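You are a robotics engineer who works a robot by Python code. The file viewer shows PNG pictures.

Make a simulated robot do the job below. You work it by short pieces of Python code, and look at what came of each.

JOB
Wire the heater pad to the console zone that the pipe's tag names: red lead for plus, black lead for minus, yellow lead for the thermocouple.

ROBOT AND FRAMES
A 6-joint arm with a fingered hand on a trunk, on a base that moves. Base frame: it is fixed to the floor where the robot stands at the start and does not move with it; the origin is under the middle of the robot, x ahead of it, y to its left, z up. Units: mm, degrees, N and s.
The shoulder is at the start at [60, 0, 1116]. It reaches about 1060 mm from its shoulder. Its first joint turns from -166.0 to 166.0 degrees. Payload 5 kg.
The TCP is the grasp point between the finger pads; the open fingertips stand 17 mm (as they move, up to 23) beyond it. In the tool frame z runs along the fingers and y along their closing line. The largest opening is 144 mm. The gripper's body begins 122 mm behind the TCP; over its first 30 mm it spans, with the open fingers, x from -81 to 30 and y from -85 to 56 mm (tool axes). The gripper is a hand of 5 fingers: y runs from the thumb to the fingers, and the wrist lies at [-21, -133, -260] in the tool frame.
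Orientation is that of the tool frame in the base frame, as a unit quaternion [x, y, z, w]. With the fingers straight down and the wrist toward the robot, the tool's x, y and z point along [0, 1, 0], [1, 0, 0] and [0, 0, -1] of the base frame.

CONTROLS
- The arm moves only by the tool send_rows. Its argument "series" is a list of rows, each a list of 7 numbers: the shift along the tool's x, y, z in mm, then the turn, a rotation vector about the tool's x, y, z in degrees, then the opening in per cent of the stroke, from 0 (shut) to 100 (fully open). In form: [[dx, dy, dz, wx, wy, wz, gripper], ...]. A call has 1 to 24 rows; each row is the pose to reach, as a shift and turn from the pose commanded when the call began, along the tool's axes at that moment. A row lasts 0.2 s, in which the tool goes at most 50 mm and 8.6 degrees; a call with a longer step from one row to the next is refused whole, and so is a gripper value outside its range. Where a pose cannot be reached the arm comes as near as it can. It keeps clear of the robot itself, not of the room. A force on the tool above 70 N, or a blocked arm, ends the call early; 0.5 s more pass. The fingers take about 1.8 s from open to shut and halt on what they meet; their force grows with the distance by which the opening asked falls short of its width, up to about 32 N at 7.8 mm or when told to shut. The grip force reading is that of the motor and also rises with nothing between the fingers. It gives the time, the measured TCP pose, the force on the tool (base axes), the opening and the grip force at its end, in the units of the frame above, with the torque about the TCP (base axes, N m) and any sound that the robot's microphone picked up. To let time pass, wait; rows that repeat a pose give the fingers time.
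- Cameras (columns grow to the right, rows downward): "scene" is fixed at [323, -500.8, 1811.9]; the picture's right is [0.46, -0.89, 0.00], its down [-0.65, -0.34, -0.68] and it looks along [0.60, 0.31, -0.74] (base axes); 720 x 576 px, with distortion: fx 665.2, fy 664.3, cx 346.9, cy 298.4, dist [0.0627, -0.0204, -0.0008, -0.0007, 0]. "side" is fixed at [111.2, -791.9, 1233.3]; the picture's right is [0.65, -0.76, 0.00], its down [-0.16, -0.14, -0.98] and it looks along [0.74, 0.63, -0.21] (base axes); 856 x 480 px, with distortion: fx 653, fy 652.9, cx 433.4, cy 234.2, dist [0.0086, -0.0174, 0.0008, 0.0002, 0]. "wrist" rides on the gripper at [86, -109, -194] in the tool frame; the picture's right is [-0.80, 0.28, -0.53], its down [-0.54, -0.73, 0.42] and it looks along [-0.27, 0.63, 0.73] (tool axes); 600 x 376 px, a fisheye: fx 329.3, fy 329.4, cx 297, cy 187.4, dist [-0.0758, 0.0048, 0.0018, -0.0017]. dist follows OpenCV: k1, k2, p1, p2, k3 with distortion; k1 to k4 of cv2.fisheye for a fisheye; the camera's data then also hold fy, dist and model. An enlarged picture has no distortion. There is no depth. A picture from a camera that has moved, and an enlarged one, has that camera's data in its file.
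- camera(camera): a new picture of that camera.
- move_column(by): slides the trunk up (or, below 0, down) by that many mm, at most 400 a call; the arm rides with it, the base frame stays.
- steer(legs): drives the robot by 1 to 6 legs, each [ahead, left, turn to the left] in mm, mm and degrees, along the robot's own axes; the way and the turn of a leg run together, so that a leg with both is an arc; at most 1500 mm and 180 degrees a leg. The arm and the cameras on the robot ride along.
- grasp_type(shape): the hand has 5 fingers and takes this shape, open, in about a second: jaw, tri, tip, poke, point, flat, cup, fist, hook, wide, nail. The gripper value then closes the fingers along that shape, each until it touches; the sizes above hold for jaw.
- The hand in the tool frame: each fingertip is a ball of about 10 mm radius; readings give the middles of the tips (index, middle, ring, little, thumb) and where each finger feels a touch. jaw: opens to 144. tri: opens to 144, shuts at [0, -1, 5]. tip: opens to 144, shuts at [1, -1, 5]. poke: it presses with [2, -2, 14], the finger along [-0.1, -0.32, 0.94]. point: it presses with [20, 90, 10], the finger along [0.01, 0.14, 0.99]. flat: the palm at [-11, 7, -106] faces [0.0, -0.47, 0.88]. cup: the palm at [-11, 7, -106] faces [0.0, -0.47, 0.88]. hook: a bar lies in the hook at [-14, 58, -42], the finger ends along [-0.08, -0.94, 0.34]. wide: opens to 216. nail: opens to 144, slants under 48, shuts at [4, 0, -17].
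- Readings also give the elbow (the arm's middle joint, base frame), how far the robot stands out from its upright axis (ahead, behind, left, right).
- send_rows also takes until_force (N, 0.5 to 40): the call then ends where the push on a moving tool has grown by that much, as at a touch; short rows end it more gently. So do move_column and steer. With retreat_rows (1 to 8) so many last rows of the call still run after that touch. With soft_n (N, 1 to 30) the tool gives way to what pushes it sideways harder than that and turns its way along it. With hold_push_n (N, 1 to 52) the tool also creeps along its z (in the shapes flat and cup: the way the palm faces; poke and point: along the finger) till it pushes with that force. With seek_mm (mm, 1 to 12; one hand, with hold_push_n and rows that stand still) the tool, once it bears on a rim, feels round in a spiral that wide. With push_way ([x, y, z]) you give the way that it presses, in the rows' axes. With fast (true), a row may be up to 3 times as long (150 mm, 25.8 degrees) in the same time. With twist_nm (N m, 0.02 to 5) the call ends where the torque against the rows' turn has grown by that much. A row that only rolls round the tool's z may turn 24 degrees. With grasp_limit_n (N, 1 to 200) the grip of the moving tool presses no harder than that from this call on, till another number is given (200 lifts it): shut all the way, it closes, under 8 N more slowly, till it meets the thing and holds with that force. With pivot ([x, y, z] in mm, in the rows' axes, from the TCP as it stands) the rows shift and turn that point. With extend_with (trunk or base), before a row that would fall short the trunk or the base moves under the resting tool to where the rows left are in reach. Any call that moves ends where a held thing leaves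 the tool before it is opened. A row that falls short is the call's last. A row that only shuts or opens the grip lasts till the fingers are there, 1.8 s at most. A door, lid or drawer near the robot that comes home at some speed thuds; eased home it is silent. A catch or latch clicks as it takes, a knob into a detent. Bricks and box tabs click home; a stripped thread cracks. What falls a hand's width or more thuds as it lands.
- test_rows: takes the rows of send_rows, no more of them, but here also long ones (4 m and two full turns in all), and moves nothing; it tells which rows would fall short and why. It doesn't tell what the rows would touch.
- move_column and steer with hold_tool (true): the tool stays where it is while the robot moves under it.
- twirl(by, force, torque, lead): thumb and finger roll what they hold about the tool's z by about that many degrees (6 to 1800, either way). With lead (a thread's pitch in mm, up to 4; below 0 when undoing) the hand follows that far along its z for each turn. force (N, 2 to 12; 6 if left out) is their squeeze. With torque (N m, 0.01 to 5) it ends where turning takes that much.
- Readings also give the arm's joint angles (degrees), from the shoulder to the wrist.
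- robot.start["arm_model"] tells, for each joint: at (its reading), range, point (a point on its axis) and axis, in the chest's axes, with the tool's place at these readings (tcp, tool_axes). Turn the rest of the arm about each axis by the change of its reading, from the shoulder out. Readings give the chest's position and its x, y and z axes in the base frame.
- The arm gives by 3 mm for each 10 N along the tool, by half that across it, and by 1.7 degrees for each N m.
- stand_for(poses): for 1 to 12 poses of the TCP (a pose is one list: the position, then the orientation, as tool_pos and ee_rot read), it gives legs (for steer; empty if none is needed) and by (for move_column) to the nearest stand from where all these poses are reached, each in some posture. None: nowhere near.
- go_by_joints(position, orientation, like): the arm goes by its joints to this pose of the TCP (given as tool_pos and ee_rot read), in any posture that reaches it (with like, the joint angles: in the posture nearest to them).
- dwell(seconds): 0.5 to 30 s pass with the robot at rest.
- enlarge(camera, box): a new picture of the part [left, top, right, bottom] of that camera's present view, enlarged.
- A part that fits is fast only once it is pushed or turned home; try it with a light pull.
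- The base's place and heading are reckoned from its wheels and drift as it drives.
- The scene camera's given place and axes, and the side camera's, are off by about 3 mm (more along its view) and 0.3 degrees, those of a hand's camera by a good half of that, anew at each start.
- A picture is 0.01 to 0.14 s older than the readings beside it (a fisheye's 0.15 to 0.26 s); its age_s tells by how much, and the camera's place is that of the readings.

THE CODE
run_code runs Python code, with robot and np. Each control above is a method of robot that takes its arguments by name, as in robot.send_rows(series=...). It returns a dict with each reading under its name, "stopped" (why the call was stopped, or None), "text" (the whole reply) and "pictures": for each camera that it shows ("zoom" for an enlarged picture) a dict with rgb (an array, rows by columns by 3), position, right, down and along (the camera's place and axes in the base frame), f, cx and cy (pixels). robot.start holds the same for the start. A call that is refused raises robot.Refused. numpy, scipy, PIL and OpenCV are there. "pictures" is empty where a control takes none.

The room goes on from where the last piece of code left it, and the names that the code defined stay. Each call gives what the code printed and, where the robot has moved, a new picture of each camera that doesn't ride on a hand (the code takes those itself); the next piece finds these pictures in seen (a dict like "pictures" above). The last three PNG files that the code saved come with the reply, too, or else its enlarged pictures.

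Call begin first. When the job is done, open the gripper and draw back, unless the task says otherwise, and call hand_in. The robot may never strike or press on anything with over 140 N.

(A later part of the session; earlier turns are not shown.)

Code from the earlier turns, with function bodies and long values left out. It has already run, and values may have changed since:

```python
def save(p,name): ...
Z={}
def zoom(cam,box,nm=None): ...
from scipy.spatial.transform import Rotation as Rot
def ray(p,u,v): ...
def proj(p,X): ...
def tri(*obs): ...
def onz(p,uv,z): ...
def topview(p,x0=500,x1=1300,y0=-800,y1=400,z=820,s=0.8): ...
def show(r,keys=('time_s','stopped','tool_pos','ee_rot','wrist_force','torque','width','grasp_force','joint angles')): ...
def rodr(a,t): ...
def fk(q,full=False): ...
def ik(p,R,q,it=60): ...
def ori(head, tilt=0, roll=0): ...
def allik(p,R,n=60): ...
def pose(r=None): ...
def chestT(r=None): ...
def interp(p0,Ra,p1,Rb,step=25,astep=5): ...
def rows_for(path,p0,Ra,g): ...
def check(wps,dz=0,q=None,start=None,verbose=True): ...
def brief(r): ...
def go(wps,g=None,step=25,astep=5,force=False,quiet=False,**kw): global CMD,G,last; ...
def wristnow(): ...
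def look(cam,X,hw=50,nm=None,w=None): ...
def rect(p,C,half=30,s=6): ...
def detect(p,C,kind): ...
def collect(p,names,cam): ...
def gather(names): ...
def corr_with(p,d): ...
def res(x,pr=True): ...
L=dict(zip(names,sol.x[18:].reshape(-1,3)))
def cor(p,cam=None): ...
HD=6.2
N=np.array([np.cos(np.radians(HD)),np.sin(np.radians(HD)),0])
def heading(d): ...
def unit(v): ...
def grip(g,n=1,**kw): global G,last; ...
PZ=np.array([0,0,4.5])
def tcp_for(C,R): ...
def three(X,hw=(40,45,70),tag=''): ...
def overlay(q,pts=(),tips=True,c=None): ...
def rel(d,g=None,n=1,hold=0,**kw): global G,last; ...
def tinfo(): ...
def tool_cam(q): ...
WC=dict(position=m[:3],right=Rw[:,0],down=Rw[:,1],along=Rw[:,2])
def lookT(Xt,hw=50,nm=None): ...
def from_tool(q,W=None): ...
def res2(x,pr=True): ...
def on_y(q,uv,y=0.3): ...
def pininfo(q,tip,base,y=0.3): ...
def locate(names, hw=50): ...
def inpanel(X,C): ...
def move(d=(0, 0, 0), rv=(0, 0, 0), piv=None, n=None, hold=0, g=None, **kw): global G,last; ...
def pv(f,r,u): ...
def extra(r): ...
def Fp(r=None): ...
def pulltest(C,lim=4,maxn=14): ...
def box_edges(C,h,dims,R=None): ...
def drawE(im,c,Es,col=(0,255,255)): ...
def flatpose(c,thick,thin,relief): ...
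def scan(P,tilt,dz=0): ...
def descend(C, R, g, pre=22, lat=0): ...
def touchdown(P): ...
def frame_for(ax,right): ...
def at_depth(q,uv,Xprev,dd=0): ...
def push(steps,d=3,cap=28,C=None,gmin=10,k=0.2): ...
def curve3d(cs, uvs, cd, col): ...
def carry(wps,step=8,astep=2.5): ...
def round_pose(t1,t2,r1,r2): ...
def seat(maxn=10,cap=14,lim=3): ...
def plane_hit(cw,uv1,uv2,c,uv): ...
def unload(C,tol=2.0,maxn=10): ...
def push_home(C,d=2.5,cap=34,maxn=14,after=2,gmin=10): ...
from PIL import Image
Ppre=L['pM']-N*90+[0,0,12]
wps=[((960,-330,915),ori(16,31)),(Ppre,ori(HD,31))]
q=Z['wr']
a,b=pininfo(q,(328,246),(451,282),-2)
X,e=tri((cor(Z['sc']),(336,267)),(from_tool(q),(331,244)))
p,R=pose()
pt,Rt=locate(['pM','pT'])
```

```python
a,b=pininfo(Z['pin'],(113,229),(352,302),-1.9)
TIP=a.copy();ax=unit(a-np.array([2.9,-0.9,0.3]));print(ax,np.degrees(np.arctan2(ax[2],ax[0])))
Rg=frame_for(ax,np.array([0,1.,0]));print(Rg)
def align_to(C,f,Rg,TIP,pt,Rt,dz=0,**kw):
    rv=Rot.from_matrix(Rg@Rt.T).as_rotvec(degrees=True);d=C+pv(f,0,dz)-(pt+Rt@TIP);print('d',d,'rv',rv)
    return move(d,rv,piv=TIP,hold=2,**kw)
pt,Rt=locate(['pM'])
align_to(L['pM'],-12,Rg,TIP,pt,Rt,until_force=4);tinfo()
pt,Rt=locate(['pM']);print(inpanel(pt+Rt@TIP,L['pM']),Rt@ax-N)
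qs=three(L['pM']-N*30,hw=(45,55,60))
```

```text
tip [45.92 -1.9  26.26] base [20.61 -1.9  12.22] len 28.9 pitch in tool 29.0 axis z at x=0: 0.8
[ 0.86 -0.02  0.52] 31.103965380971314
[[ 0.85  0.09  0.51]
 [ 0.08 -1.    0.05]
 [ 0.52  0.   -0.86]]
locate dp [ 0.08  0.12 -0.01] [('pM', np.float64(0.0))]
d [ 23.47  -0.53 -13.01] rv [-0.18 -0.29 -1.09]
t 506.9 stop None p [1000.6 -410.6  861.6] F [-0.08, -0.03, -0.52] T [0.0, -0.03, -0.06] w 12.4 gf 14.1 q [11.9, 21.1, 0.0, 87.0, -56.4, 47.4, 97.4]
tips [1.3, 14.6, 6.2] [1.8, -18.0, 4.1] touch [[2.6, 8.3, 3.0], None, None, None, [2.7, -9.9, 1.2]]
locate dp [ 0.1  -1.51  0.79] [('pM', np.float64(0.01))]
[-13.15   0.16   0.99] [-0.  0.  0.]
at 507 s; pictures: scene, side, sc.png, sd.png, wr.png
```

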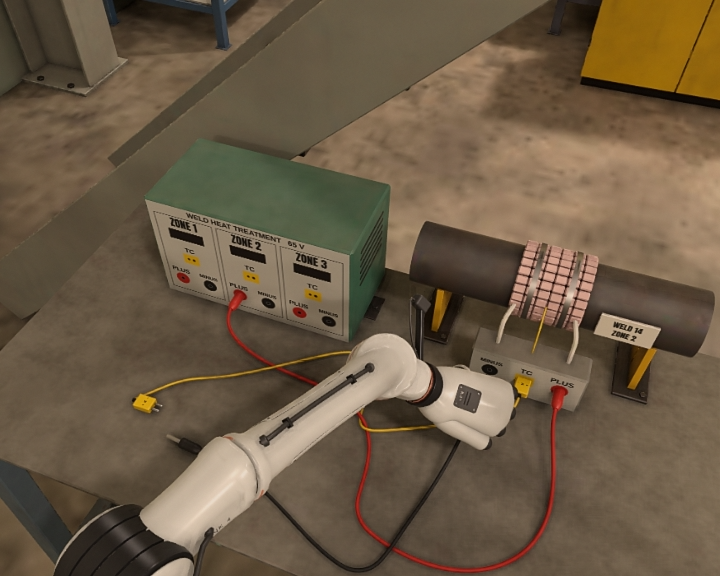

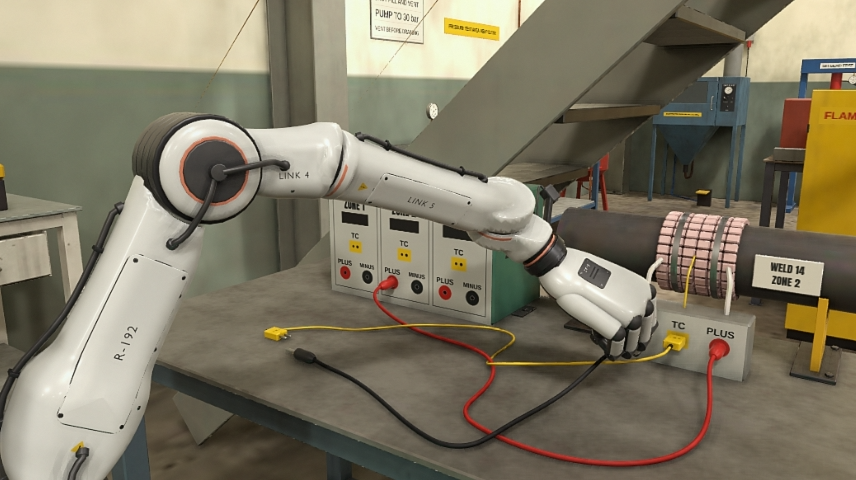

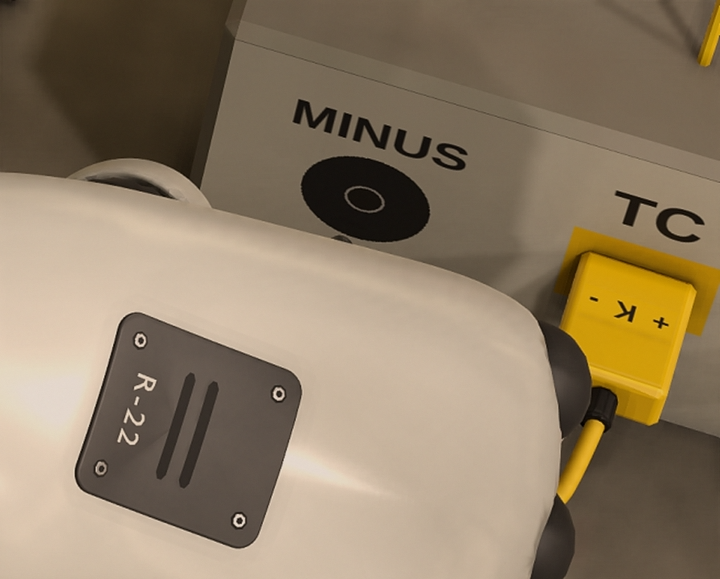

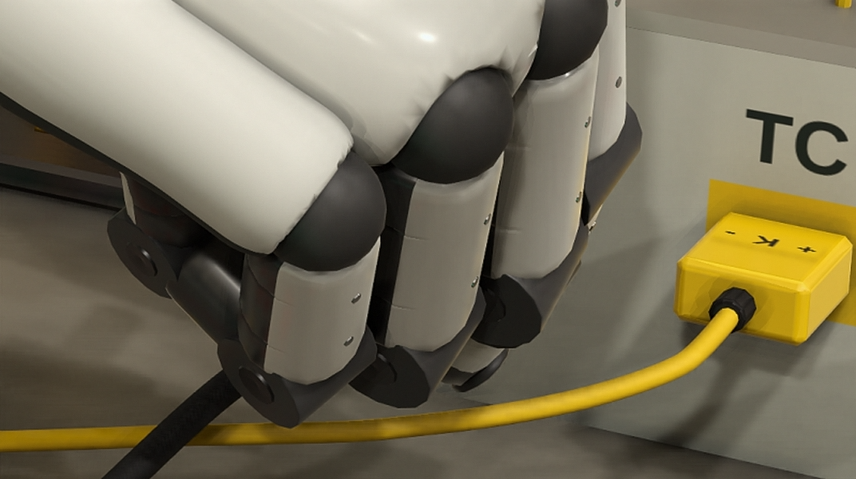

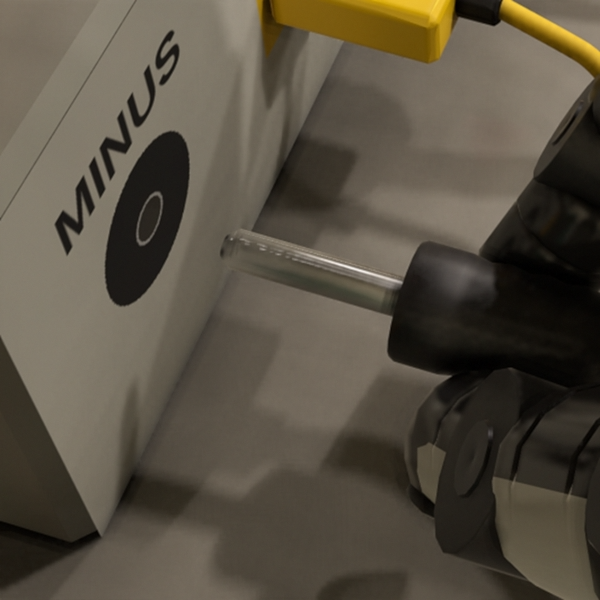

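```python
q=Z['wr'];q['tool']=(pt,Rt)
X,e=tri((cor(Z['sc']),(343,238)),(from_tool(q),(223,246)));print(inpanel(X,L['pM']),e,Rt.T@(X-pt))
Xs,e=tri((cor(Z['sc']),(364.5,199)),(from_tool(q),(149.5,218.5)));print('socket',inpanel(Xs,L['pM']),e)
print(inpanel(X,Xs))
```

```text
[-13.57  -1.92   1.47] [0.15 0.15] [45.78 -3.97 25.61]
socket [-0.1   0.11 -0.04] [0.03 0.03]
[-13.47  -2.02   1.51]
at 507 s; pictures: none, as the robot has not moved
```

```python
pininfo(Z['wr'],(222,246),(397,296),-1.9)
q2=lookT([25,-2,15],45,'pin')
q3=look('scene',L['pM']-N*8,15,'sc2')
```

```text
tip [44.99 -1.9  30.06] base [19.8  -1.9  14.79] len 29.5 pitch in tool 31.2 axis z at x=0: 2.8
at 507 s; pictures: pin.png, sc2.png
```

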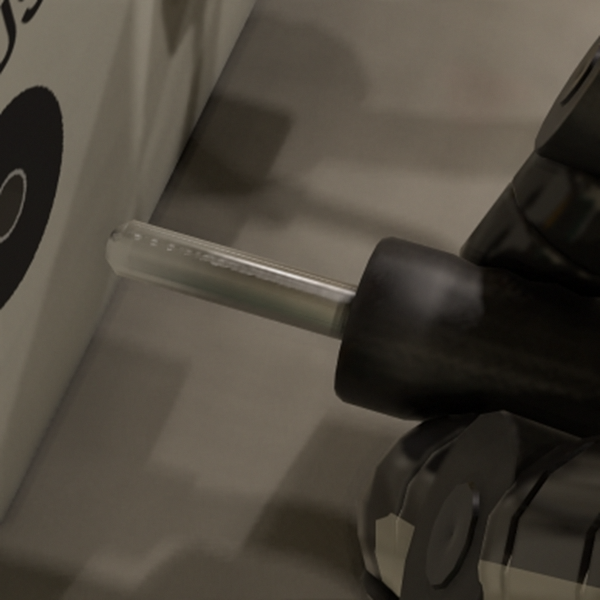

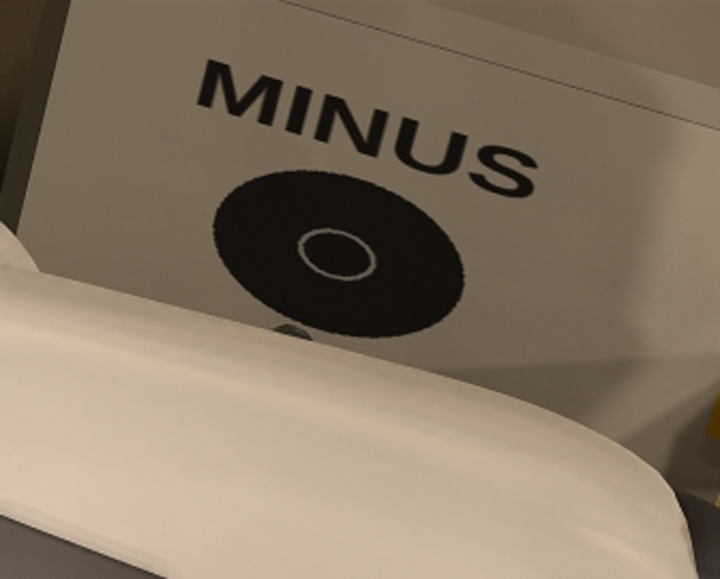

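```python
last=robot.dwell(seconds=0.6);brief(last);tinfo()
pt,Rt=locate(['pM'])
q2=lookT([25,-2,15],45,'pin');q2['tool']=(pt,Rt)
q3=look('scene',L['pM']-N*8,15,'sc2')
for uv in [(293,333),(290,340),(288,348)]:
    X,e=tri((cor(q3),uv),(from_tool(q2),(108,246)));print(inpanel(X,L['pM']),e,Rt.T@(X-pt))
```

```text
t 508.0 stop None p [1000.7 -410.6  861.3] F [0.24, 0.06, -0.48] T [0.0, -0.03, -0.01] w 11.3 gf 14.4 q [11.9, 21.1, 0.0, 87.0, -56.4, 47.4, 97.4]
tips [1.2, 13.8, 5.8] [0.7, -18.9, 3.5] touch [[3.2, 7.0, 3.0], None, None, None, [2.2, -11.2, 1.5]]
locate dp [ 0.08 -1.47  0.77] [('pM', np.float64(0.0))]
[-13.33  -2.02   0.63] [0.12 0.12] [45.66 -4.04 26.12]
[-13.4   -1.93  -0.1 ] [0.27 0.27] [45.22 -3.95 26.71]
[-13.38  -1.71  -1.08] [0.66 0.66] [44.73 -3.73 27.56]
at 508 s; pictures: scene, side, pin.png, sc2.png
```

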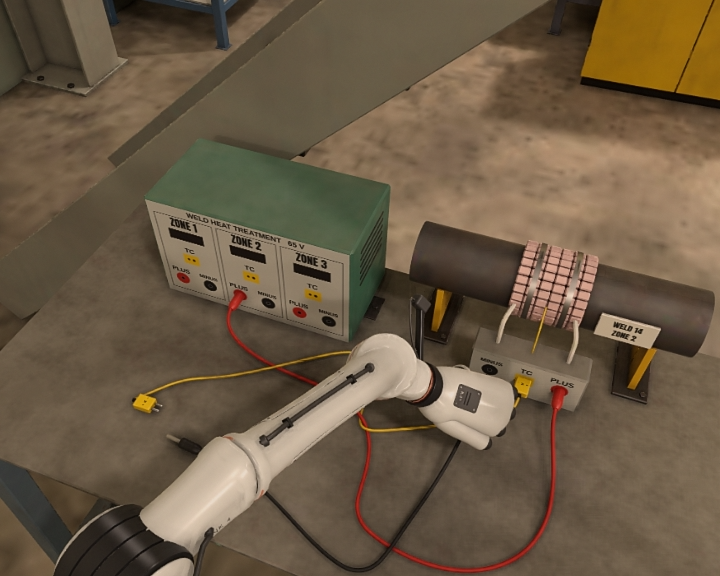

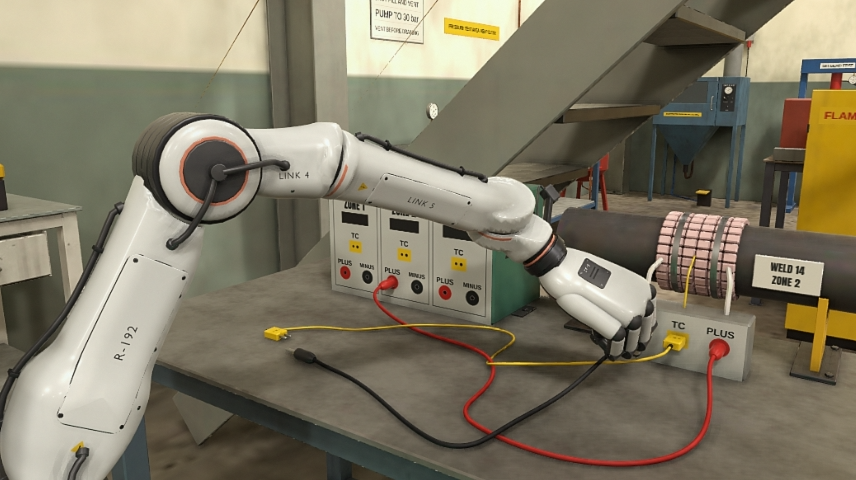

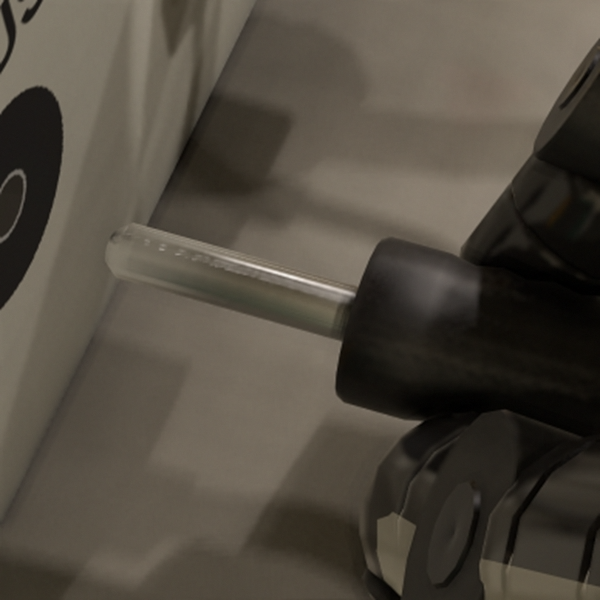

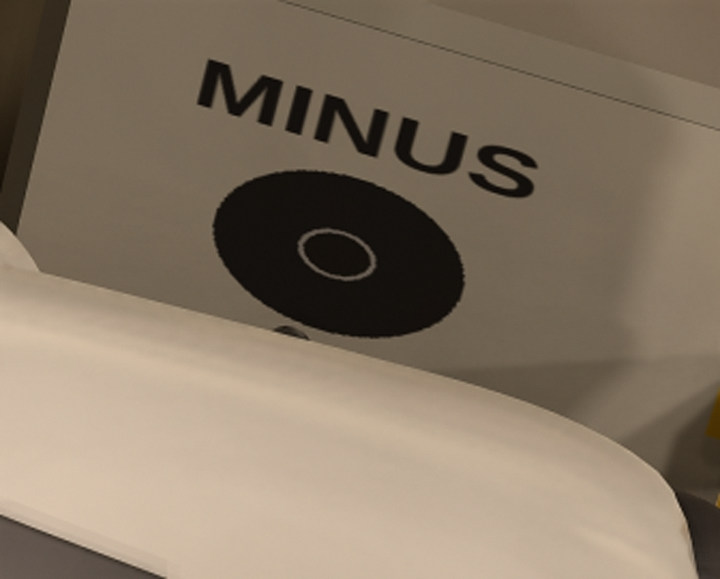

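```python
move(pv(9.3,2.2,-0.2),hold=2,until_force=4);tinfo()
q2=lookT([40,-2,22],30,'pin')
q3=look('scene',L['pM']-N*8,15,'sc2')
```

```text
t 509.0 stop None p [1011.3 -413.1  860.7] F [-0.2, -0.3, -0.03] T [0.02, -0.01, 0.0] w 11.3 gf 14.6 q [11.7, 22.8, 0.0, 84.8, -56.1, 48.0, 96.7]
tips [1.2, 13.8, 5.8] [0.7, -18.9, 3.5] touch [[3.2, 7.5, 3.0], None, None, None, [1.7, -11.9, 2.4]]
at 510 s; pictures: scene, side, pin.png, sc2.png
```

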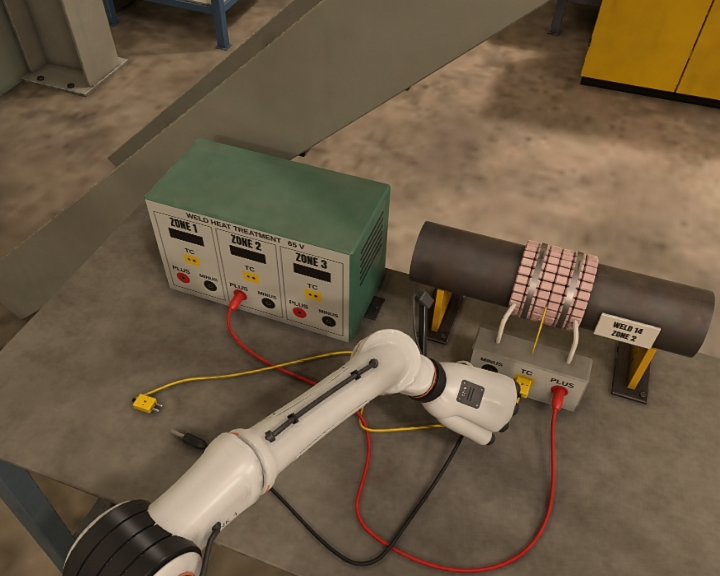

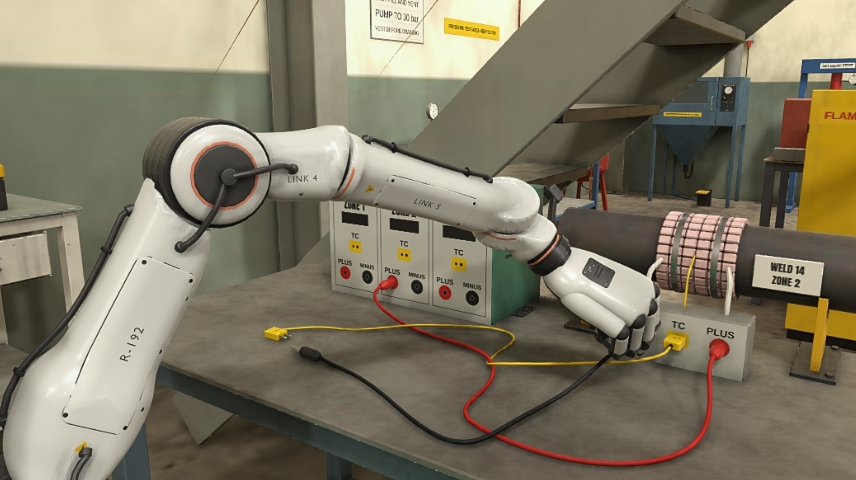

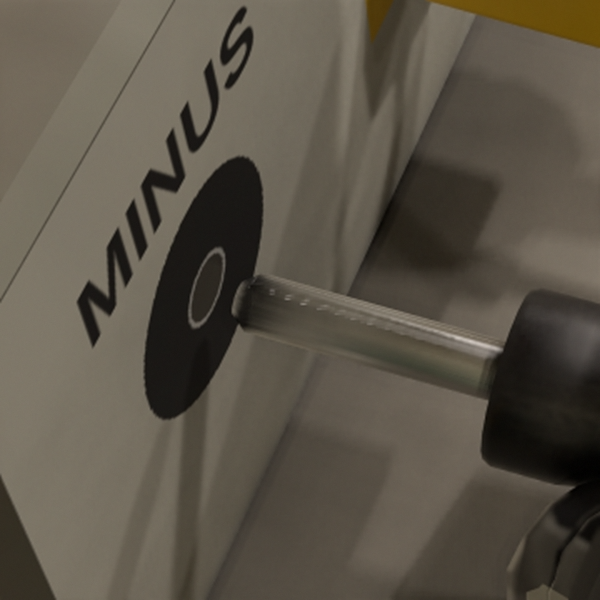

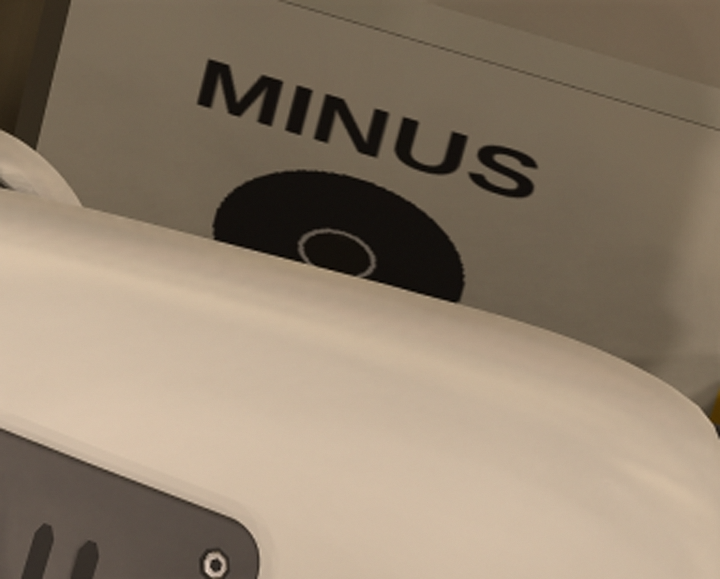

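```python
move(pv(0,0.3,0.2),n=1,hold=1)
move(pv(12,0,0),n=8,hold=2,until_force=5);print(inpanel(pose()[0],L['pM']),Fp());tinfo()
q2=lookT([30,-2,18],45,'pin')
```

```text
t 510.0 stop None p [1010.5 -413.5  861.9] F [0.2, -0.6, 0.6] T [0.01, -0.02, -0.02] w 12.0 gf 14.4 q [11.8, 22.8, 0.0, 84.7, -56.1, 48.0, 96.6]
t 512.2 stop None p [1022.3 -411.9  861.3] F [-0.73, 0.32, -0.62] T [-0.01, 0.01, 0.01] w 11.9 gf 14.2 q [11.4, 24.7, 0.0, 81.9, -55.9, 49.1, 95.8]
[-44.56   3.14  -1.48] [-0.69 -0.4  -0.62]
tips [1.6, 12.9, 5.9] [1.3, -18.3, 4.1] touch [[3.5, 7.0, 3.0], None, None, None, [2.8, -10.9, 1.5]]
at 512 s; pictures: scene, side, pin.png
```

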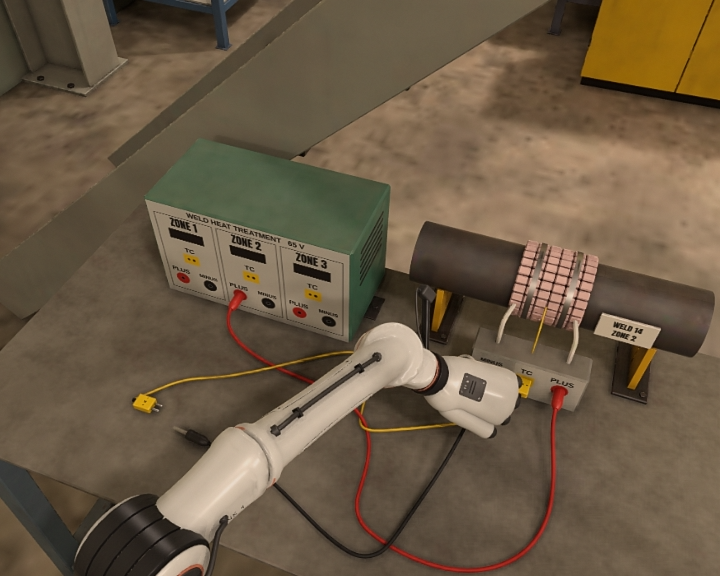

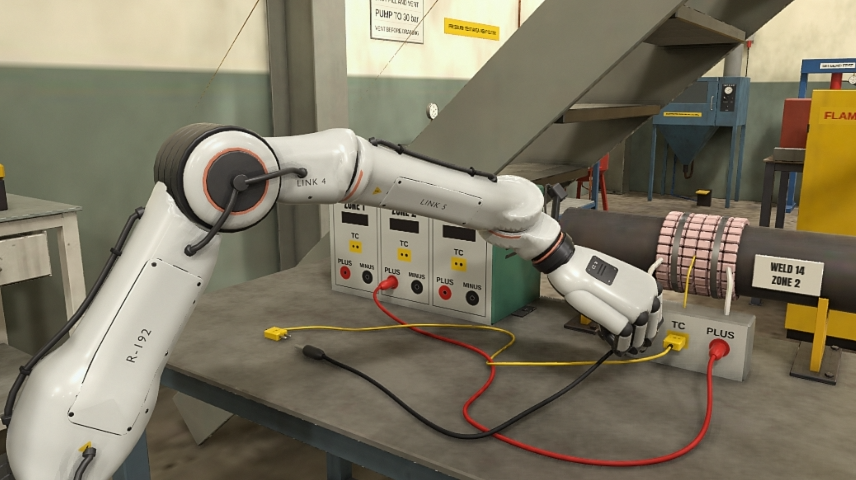

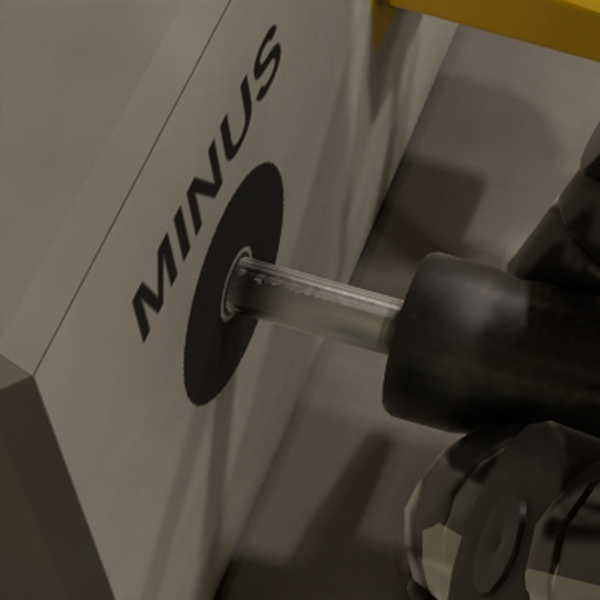

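```python
push(4,d=2.5,cap=9,C=L['pM'],gmin=8);tinfo()
q2=lookT([20,-2,12],60,'pin');look('side',L['pM']-N*40,55,'sd');
```

```text
[-43.09   3.5   -2.68] F [-1.85 -1.07 -0.37] gf 32.1 w 12.2 None
[-40.36   3.3   -1.68] F [-4.66 -0.4  -1.97] gf 31.7 w 10.4 None
[-38.41   3.01  -2.68] F [-6.99 -0.7  -1.92] gf 31.9 w 10.4 None
[-36.49   2.91  -2.88] F [-6.35 -2.17 -2.53] gf 32.2 w 10.5 None
tips [2.0, 11.3, 4.9] [1.4, -15.5, 3.1] touch [[3.0, 7.2, 0.5], None, None, None, [3.3, -10.2, -1.1]]
at 518 s; pictures: scene, side, pin.png, sd.png
```

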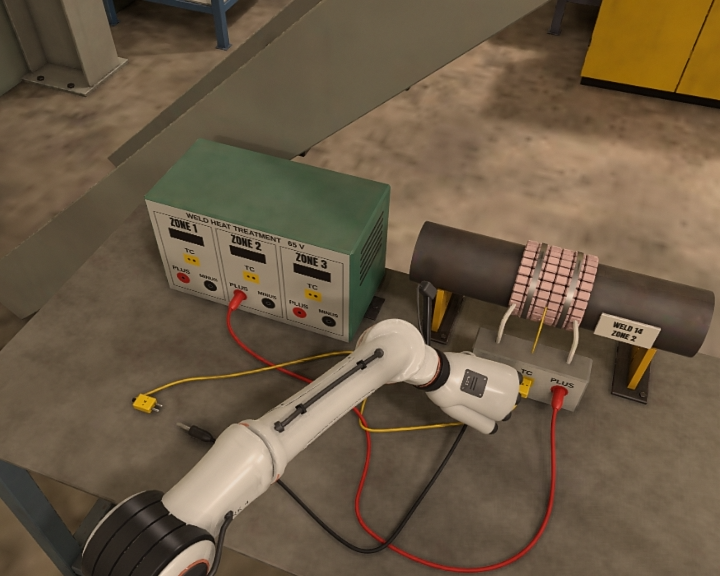

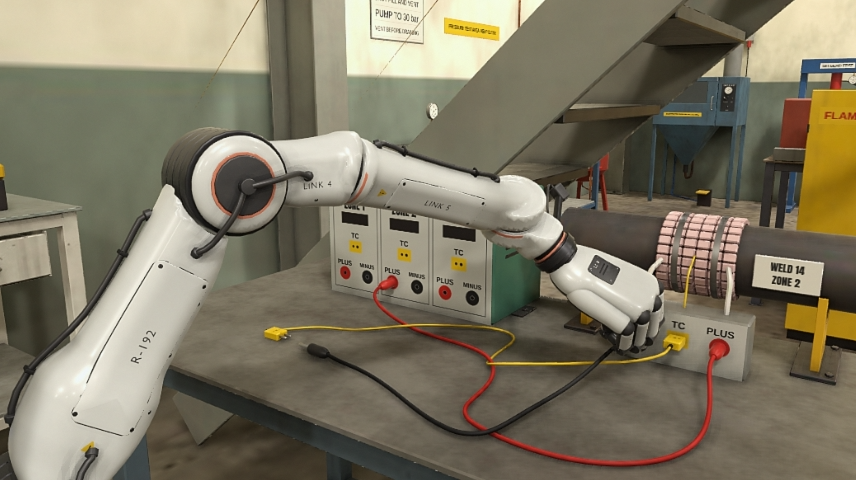

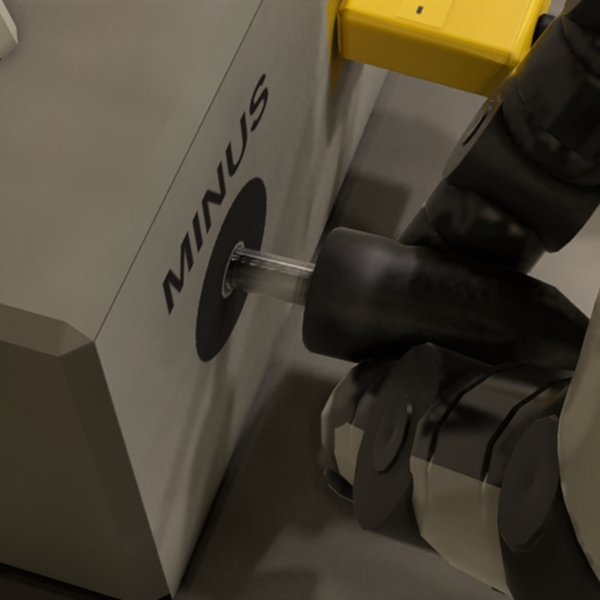

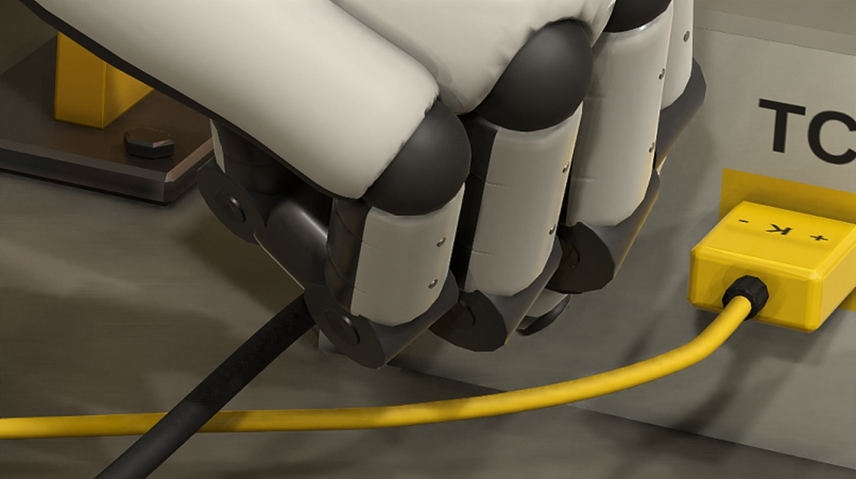

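```python
C=L['pM']
unload(C)
grip(20,n=3);brief(last)
move(pv(-3,0,4.2),hold=1)
grip(0,n=4,grasp_limit_n=200);last=robot.dwell(seconds=0.5);brief(last);tinfo();print(inpanel(pose()[0],C),Fp())
q2=lookT([20,-2,12],60,'pin')
```

```text
unloaded [-37.5    1.09  -2.38] [ 0.21 -2.42 -2.08]
t 520.8 stop None p [1029.3 -411.6  862.1] F [0.17, 0.87, -0.93] T [-0.02, 0.0, -0.03] w 28.9 gf 0.1 q [11.2, 25.9, 0.0, 80.3, -55.8, 49.6, 95.4]
t 521.9 stop None p [1026.6 -411.   865.2] F [0.3, 0.7, -0.2] T [0.01, 0.0, 0.01] w 28.5 gf 0.2 q [11.3, 25.2, 0.0, 80.7, -55.6, 49.7, 94.9]
t 524.3 stop None p [1026.6 -411.2  865.1] F [0.65, -0.26, -0.04] T [0.01, 0.02, -0.01] w 12.4 gf 31.8 q [11.3, 25.2, 0.0, 80.7, -55.6, 49.8, 95.0]
tips [2.3, 12.4, 5.0] [0.6, -20.2, 2.9] touch [[2.1, 5.4, 4.5], None, None, None, [0.8, -12.3, 3.2]]
[-40.21   2.91   2.32] [ 0.62  0.33 -0.04]
at 524 s; pictures: scene, side, pin.png
```

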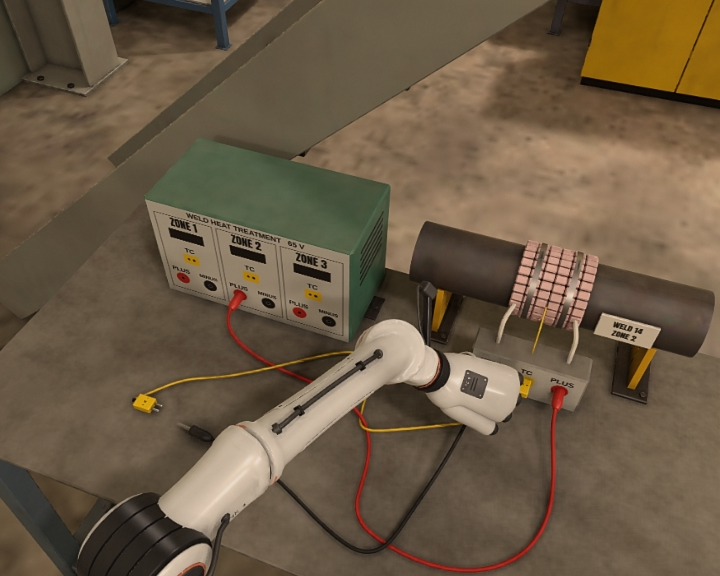

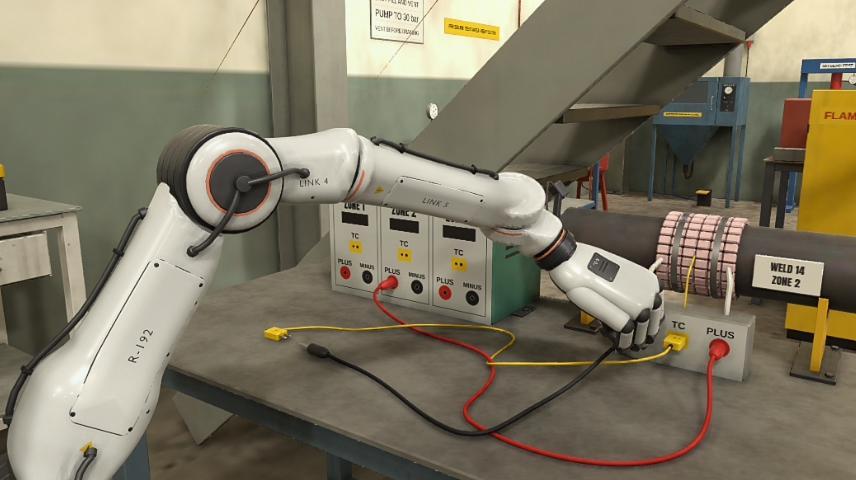

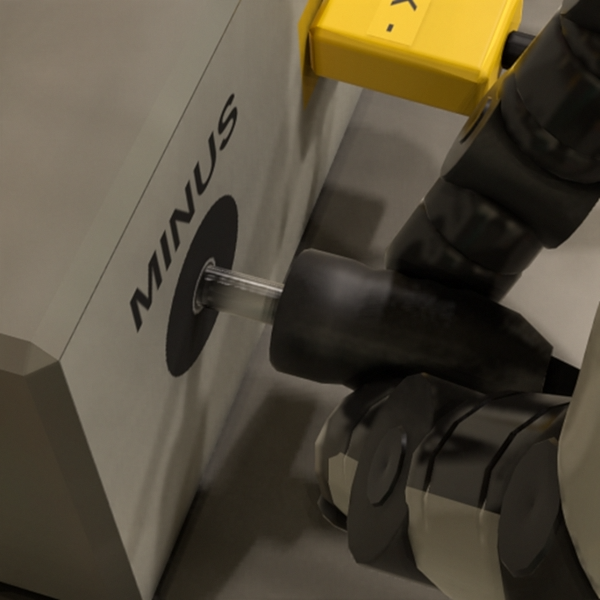

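```python
s=push_home(C,after=1);print('snap',s);tinfo()
q2=lookT([20,-2,12],60,'pin');look('side',L['pM']-N*40,55,'sd');
```

```text
[-38.42   4.01   2.22] F [-3.79  0.8   0.09] gf 32.1 w 12.4 None
[-37.22   4.04   3.22] F [-8.62 -0.36  0.25] gf 32.0 w 12.4 None
[-35.78   3.79   2.12] F [-12.67  -1.47  -0.47] gf 32.3 w 12.6 None
[-34.5    4.94   1.92] F [-16.41  -0.96  -0.03] gf 32.1 w 12.3 None
[-33.11   4.19   1.72] F [-14.43   0.98   0.94] gf 31.8 w 12.4 None
[-30.3    3.28   1.92] F [-14.97   0.45   0.16] gf 31.4 w 12.4 None
[-27.09   4.34   2.82] F [-15.95  -1.05   0.2 ] gf 31.6 w 12.6 None
[-25.08   4.35   2.32] F [-15.65  -0.74   0.18] gf 31.8 w 12.7 None
   >> heard: snap
[-24.43   4.83   3.02] F [-22.01  -1.46   0.12] gf 31.4 w 13.0 None
snap True
tips [2.3, 12.4, 5.0] [-2.2, -19.4, 2.9] touch [[1.4, 6.5, 3.9], None, None, None, [-1.7, -12.3, 3.0]]
at 534 s; pictures: scene, side, pin.png, sd.png
```

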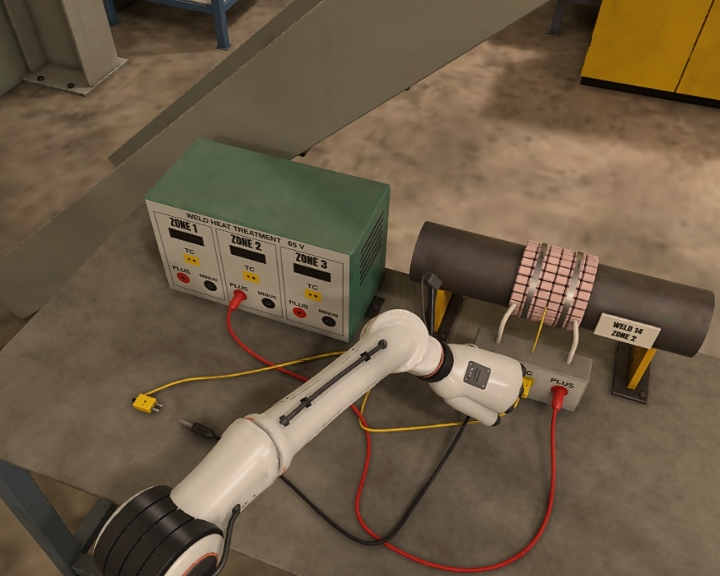

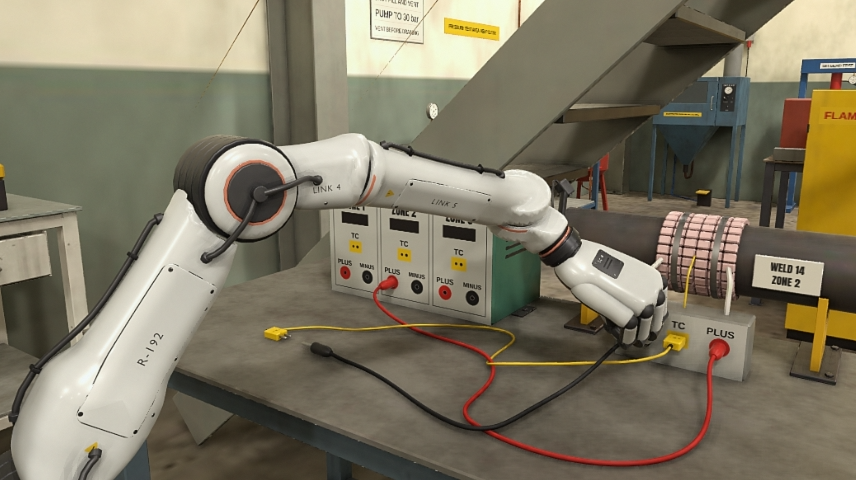

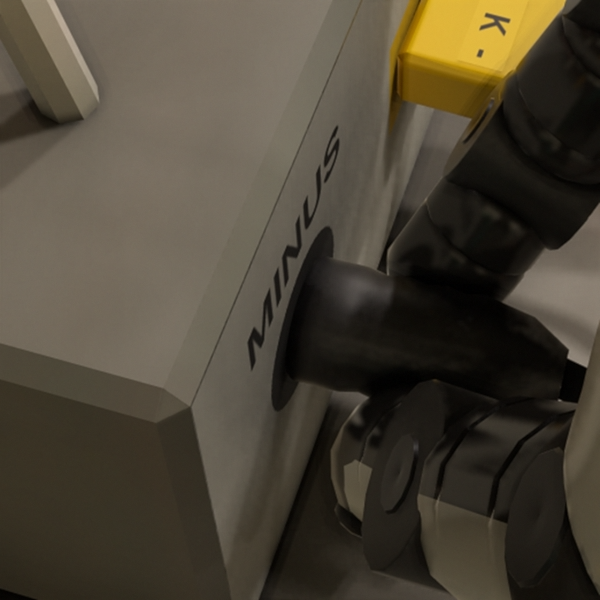

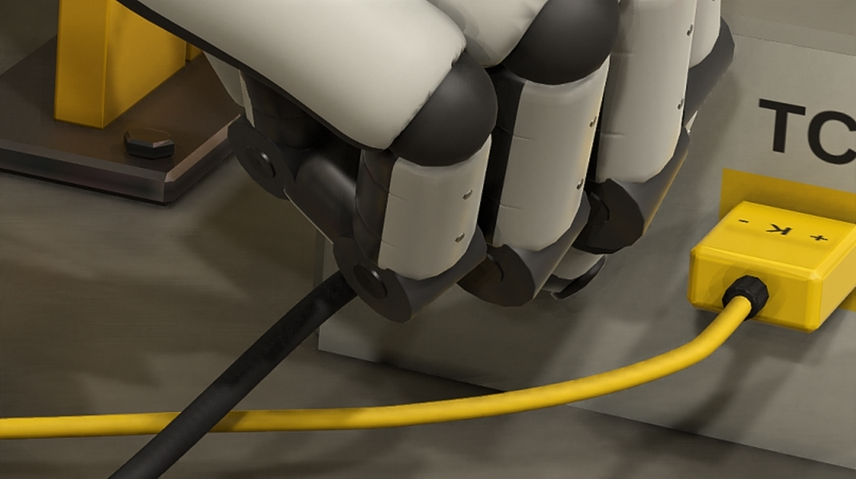

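```python
pulltest(C,4)
q2=lookT([20,-2,12],60,'pin')
move(pv(1.2,0,0),n=1,hold=1)
grip(20,n=3)
move(pv(-20,0,45),n=8);move(pv(-70,0,40),n=6)
look('scene',L['pT']-N*20,50,'sc');look('side',L['pT']-N*20,70,'sd');
```

```text
[-24.83   4.78   3.02] F [-15.43  -0.29   0.05] gf 31.9
[-25.09   4.45   2.42] F [-10.29  -0.01   0.33] gf 31.8
[-25.36   4.12   1.32] F [0.21 2.63 0.48] gf 32.0
[-25.73   3.88   1.32] F [ 3.63  2.36 -0.08] gf 32.2
[-25.81   3.67   1.42] F [ 6.03  3.07 -0.08] gf 32.3
t 539.4 stop None p [1041.1 -410.6  864.2] F [4.4, -2.0, 1.1] T [0.0, 0.01, -0.14] w 12.6 gf 32.0 q [10.9, 27.4, 0.0, 77.4, -55.6, 51.1, 94.4]
t 544.4 stop None p [1018.6 -410.5  910.1] F [0.4, -0.3, 1.0] T [0.04, 0.04, 0.03] w 29.5 gf 0.0 q [11.5, 22.7, 0.0, 78.0, -53.5, 54.3, 88.7]
t 546.0 stop None p [ 949.3 -420.3  948.7] F [0.1, -0.3, 0.8] T [0.0, -0.01, -0.01] w 29.5 gf 0.0 q [13.9, 11.1, 0.0, 88.2, -51.1, 53.8, 85.1]
at 546 s; pictures: scene, side, pin.png, sc.png, sd.png
```

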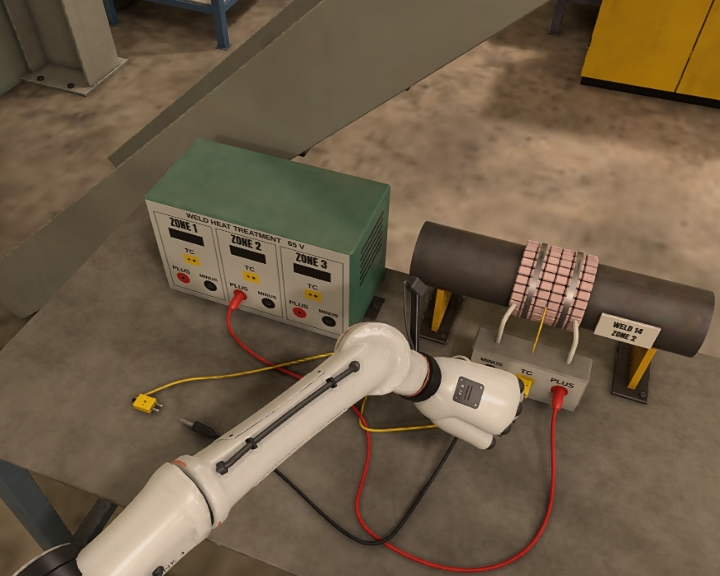

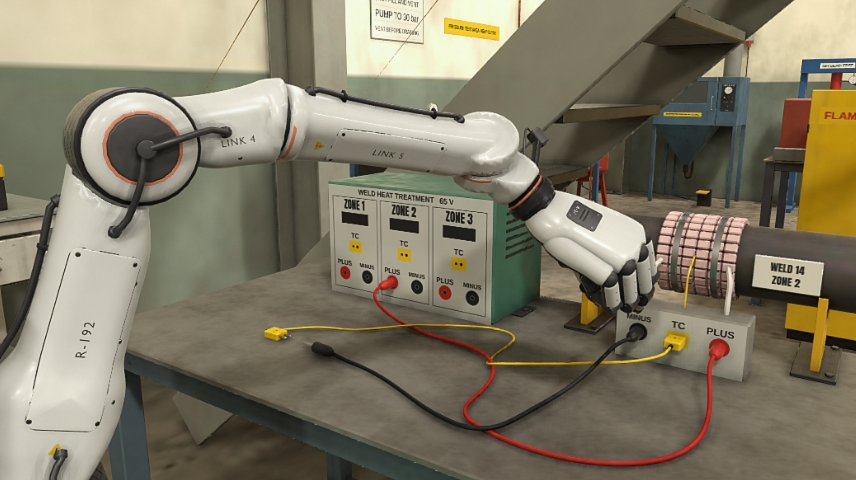

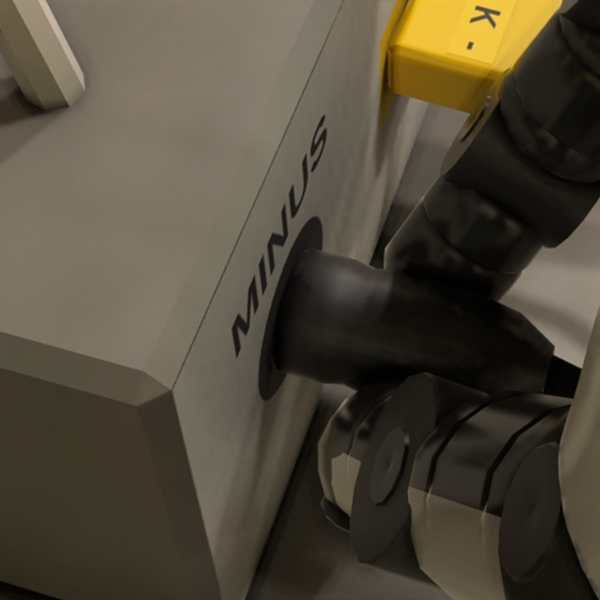

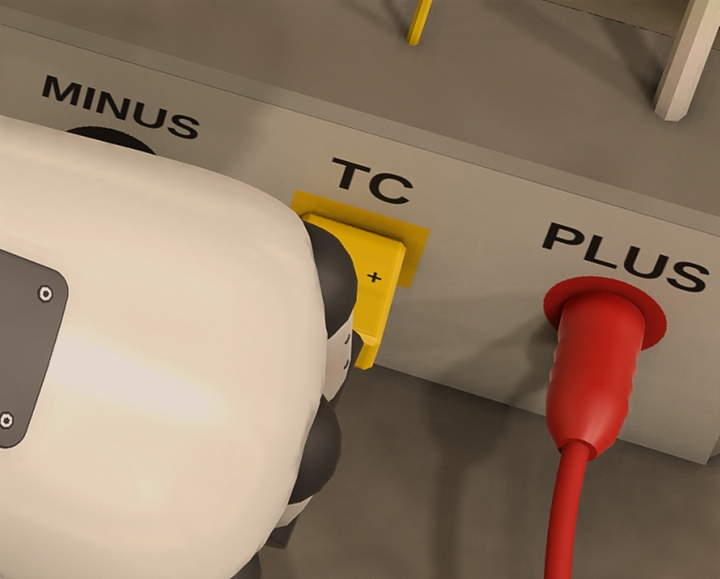

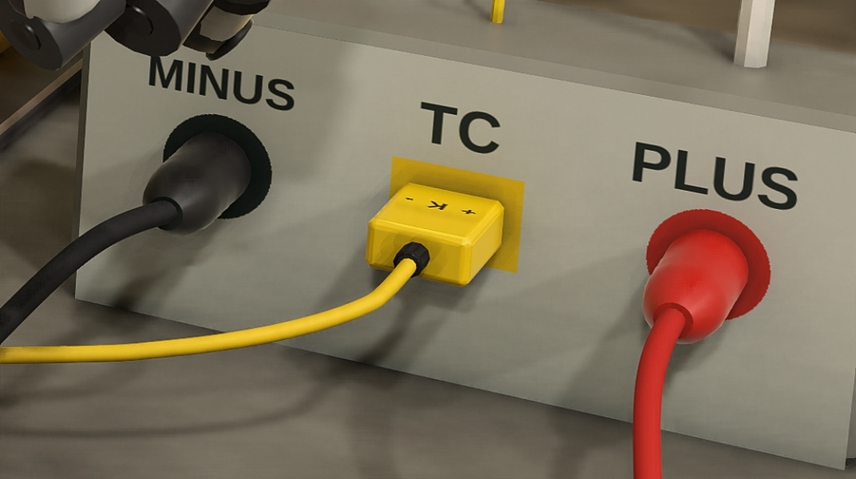

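```python
go([((880,-500,1030),ori(6,25)),((760,-600,1050),ori(0,15))])
sc=robot.camera(camera='scene')['pictures']['scene'];sc['cam']='scene'
Image.fromarray(topview(cor(sc),550,1150,-650,250,820,1.0)).save('top.png')
look('scene',(735,20,825),70,'sc');look('side',(735,20,825),70,'sd');
```

```text
t 549.6 stop None p [ 759.3 -599.7 1051.5] F [0.4, -0.3, 0.3] T [-0.01, 0.01, 0.01] w 29.5 gf 0.0 q [36.6, 7.9, 0.0, 72.9, -45.3, 78.6, 39.1]
at 550 s; pictures: scene, side, top.png, sc.png, sd.png
```

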